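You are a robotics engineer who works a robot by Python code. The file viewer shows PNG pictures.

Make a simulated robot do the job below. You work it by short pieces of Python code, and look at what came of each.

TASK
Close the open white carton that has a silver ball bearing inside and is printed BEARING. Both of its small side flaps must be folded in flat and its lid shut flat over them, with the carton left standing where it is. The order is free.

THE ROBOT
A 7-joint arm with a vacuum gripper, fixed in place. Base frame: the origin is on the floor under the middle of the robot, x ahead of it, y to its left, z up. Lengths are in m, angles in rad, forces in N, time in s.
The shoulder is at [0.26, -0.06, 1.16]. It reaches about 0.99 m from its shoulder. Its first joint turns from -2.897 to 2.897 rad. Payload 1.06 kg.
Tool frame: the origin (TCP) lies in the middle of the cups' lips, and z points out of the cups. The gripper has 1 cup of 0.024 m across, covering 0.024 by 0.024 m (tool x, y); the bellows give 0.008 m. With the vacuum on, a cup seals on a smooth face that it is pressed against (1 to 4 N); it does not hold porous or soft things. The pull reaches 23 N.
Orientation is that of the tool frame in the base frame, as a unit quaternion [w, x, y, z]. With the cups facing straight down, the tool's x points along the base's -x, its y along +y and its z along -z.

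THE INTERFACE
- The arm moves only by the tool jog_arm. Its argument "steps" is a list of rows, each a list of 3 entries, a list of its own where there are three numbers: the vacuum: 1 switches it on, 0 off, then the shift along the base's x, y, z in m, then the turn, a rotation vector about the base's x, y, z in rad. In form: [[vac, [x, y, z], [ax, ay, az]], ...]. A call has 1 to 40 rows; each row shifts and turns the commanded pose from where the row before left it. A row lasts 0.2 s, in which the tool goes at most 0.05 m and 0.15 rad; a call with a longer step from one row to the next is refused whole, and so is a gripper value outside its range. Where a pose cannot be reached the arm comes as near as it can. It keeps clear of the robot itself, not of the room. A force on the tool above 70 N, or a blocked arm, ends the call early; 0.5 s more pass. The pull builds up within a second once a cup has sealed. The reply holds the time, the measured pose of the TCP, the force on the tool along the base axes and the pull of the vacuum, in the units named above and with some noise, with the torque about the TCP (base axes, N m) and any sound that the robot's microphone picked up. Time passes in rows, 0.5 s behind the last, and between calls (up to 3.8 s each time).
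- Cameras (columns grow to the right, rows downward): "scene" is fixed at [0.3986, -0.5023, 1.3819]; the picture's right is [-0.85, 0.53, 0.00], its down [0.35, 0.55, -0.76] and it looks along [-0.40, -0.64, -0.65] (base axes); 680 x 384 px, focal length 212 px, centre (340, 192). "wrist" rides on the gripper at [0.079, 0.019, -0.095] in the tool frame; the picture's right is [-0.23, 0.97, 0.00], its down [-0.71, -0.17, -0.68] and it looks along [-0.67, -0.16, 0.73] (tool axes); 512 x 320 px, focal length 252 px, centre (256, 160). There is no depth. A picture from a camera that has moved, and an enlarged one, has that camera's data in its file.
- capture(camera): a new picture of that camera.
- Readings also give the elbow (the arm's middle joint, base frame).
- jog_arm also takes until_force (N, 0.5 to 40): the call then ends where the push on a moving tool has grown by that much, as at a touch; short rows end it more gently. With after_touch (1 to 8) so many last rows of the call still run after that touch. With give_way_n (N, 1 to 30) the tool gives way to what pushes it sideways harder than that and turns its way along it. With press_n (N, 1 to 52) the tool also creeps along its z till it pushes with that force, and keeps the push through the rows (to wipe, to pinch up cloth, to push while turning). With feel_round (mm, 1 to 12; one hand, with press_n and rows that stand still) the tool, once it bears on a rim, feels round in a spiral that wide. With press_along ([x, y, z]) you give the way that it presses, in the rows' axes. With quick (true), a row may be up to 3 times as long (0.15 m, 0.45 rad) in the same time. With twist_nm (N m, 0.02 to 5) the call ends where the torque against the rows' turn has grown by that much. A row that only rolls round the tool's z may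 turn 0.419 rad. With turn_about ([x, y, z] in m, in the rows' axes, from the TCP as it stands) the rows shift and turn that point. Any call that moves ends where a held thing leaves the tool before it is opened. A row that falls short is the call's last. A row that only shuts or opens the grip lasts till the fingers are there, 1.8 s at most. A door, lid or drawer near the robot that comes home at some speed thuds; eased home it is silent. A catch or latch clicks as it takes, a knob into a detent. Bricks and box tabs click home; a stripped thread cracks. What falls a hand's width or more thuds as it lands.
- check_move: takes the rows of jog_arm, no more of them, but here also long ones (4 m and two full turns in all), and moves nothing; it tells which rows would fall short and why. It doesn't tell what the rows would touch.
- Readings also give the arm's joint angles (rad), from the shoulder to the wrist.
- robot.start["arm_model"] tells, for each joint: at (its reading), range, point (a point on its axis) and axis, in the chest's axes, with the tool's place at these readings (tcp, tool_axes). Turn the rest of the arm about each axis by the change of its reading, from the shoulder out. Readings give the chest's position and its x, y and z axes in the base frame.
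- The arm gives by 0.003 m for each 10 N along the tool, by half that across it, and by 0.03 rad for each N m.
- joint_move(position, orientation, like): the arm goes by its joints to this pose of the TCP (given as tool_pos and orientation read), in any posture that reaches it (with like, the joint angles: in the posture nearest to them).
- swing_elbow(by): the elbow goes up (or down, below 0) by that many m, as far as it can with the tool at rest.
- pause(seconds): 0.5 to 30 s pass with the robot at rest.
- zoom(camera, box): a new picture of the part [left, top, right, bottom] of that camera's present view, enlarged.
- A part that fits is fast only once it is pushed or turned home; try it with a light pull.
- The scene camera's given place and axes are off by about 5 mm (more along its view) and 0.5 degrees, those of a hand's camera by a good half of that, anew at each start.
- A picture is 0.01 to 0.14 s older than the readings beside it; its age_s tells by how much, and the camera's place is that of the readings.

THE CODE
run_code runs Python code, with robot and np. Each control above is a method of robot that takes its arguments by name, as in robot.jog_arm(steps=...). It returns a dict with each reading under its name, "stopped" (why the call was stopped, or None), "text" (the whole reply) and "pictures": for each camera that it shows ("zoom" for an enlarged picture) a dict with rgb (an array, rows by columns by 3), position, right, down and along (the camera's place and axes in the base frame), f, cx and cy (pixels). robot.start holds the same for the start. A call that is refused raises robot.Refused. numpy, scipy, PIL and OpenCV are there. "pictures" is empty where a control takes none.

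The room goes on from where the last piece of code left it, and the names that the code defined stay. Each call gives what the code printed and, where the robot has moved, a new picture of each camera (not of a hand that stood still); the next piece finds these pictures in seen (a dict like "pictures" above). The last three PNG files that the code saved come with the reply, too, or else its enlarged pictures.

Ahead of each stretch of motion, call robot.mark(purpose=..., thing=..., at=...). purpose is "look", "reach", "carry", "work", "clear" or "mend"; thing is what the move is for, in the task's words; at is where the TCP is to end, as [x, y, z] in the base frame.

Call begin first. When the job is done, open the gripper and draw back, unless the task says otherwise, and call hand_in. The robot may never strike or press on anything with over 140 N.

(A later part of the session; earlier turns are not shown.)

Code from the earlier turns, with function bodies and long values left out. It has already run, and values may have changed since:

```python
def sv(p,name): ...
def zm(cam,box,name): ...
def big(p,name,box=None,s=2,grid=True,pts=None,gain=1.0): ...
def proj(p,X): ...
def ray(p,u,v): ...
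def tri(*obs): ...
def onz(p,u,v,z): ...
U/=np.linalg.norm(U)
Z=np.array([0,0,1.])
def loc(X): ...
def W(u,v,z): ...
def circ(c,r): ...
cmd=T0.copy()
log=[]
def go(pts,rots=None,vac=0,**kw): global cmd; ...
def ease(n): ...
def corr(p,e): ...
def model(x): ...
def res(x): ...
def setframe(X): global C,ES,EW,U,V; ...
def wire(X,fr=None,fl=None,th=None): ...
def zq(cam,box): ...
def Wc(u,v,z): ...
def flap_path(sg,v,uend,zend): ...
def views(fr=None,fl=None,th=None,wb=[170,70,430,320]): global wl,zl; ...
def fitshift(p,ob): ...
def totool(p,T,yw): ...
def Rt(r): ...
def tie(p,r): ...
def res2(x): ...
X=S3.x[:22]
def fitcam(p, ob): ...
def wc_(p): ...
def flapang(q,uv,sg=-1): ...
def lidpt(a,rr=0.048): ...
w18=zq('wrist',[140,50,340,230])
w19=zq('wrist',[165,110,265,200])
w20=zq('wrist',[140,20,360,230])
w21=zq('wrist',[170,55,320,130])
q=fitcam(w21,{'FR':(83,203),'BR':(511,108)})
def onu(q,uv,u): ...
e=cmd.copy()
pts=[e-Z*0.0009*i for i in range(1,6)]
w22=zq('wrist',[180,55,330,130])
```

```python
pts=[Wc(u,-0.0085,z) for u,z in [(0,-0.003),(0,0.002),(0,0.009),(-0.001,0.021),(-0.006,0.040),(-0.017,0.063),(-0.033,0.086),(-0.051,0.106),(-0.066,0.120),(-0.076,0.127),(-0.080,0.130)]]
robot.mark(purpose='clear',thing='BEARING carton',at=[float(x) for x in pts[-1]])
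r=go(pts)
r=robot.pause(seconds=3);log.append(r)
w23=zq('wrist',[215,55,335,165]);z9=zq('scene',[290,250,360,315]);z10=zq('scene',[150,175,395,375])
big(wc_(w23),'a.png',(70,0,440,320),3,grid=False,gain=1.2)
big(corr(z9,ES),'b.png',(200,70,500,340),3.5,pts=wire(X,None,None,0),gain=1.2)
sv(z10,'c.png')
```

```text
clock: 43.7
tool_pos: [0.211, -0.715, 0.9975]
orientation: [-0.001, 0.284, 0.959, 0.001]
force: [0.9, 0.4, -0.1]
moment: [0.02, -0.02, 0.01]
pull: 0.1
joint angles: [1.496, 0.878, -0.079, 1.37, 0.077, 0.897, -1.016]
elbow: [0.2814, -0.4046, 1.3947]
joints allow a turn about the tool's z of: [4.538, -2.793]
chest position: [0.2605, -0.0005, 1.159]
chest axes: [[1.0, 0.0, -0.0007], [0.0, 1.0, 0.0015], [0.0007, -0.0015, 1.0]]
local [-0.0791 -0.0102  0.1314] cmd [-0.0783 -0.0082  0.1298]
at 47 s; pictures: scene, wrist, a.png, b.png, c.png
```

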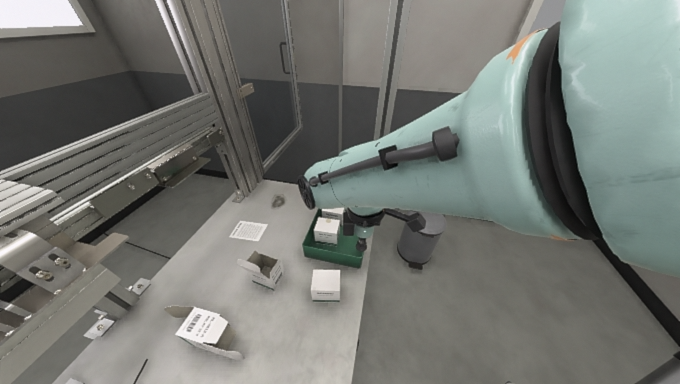

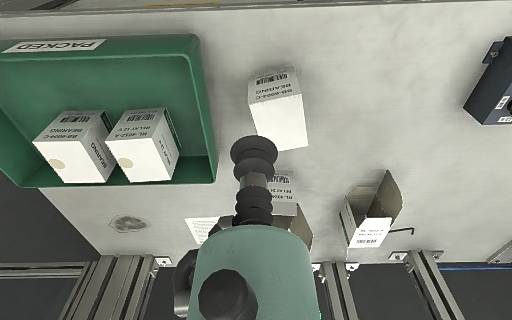

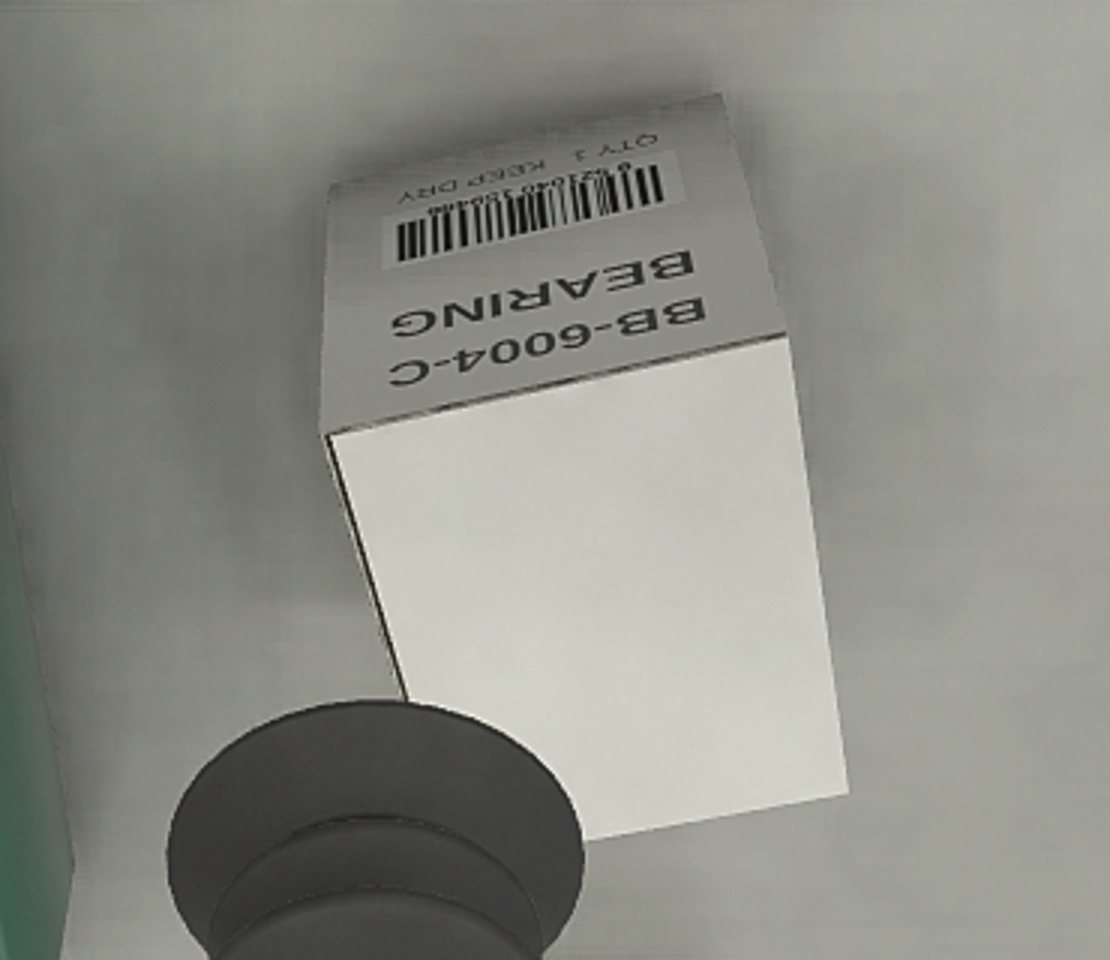

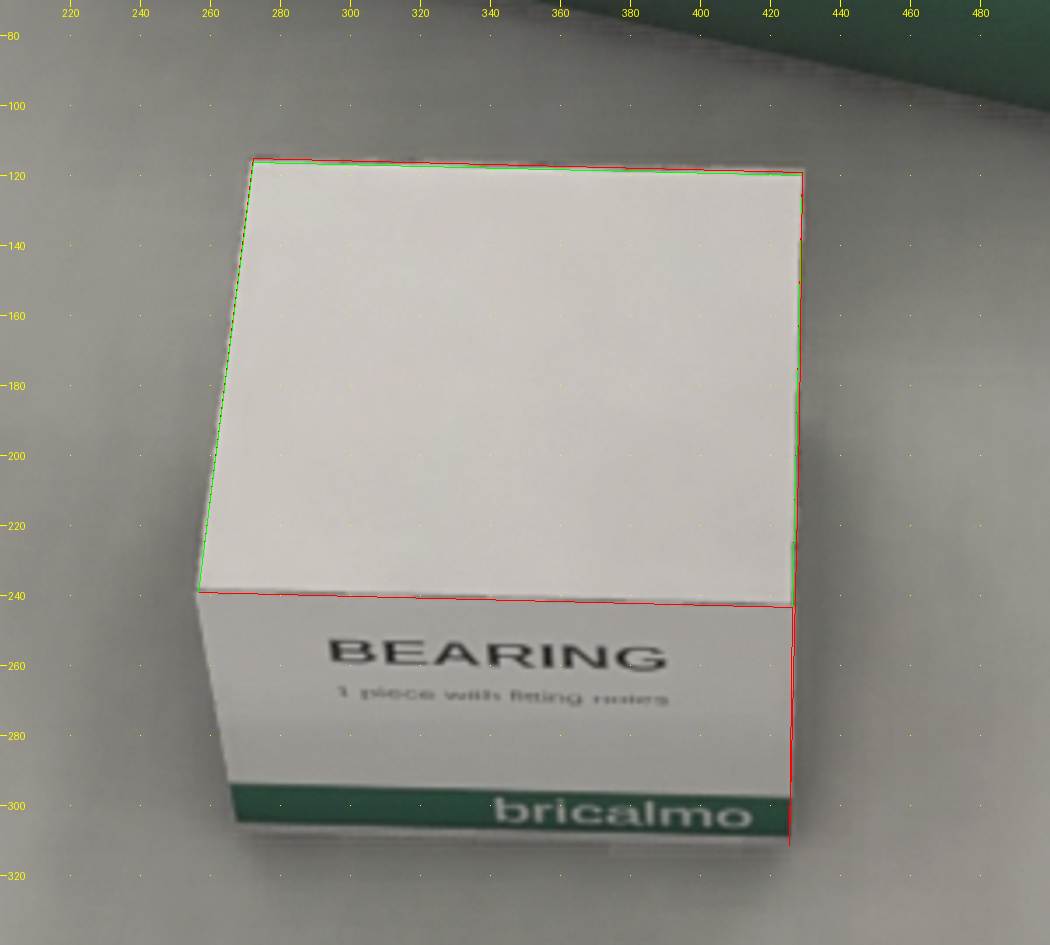

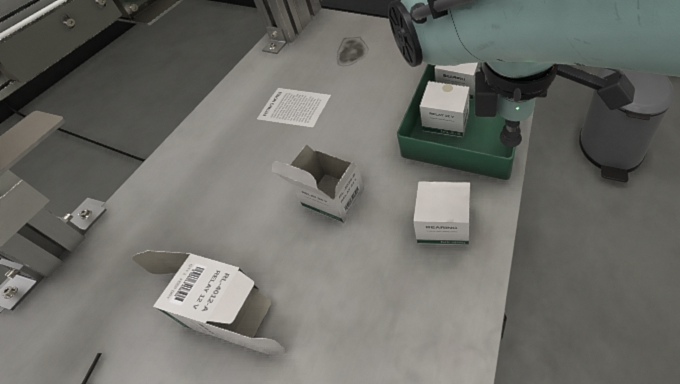

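Request:
hand_in()

```text
Handed in.
```

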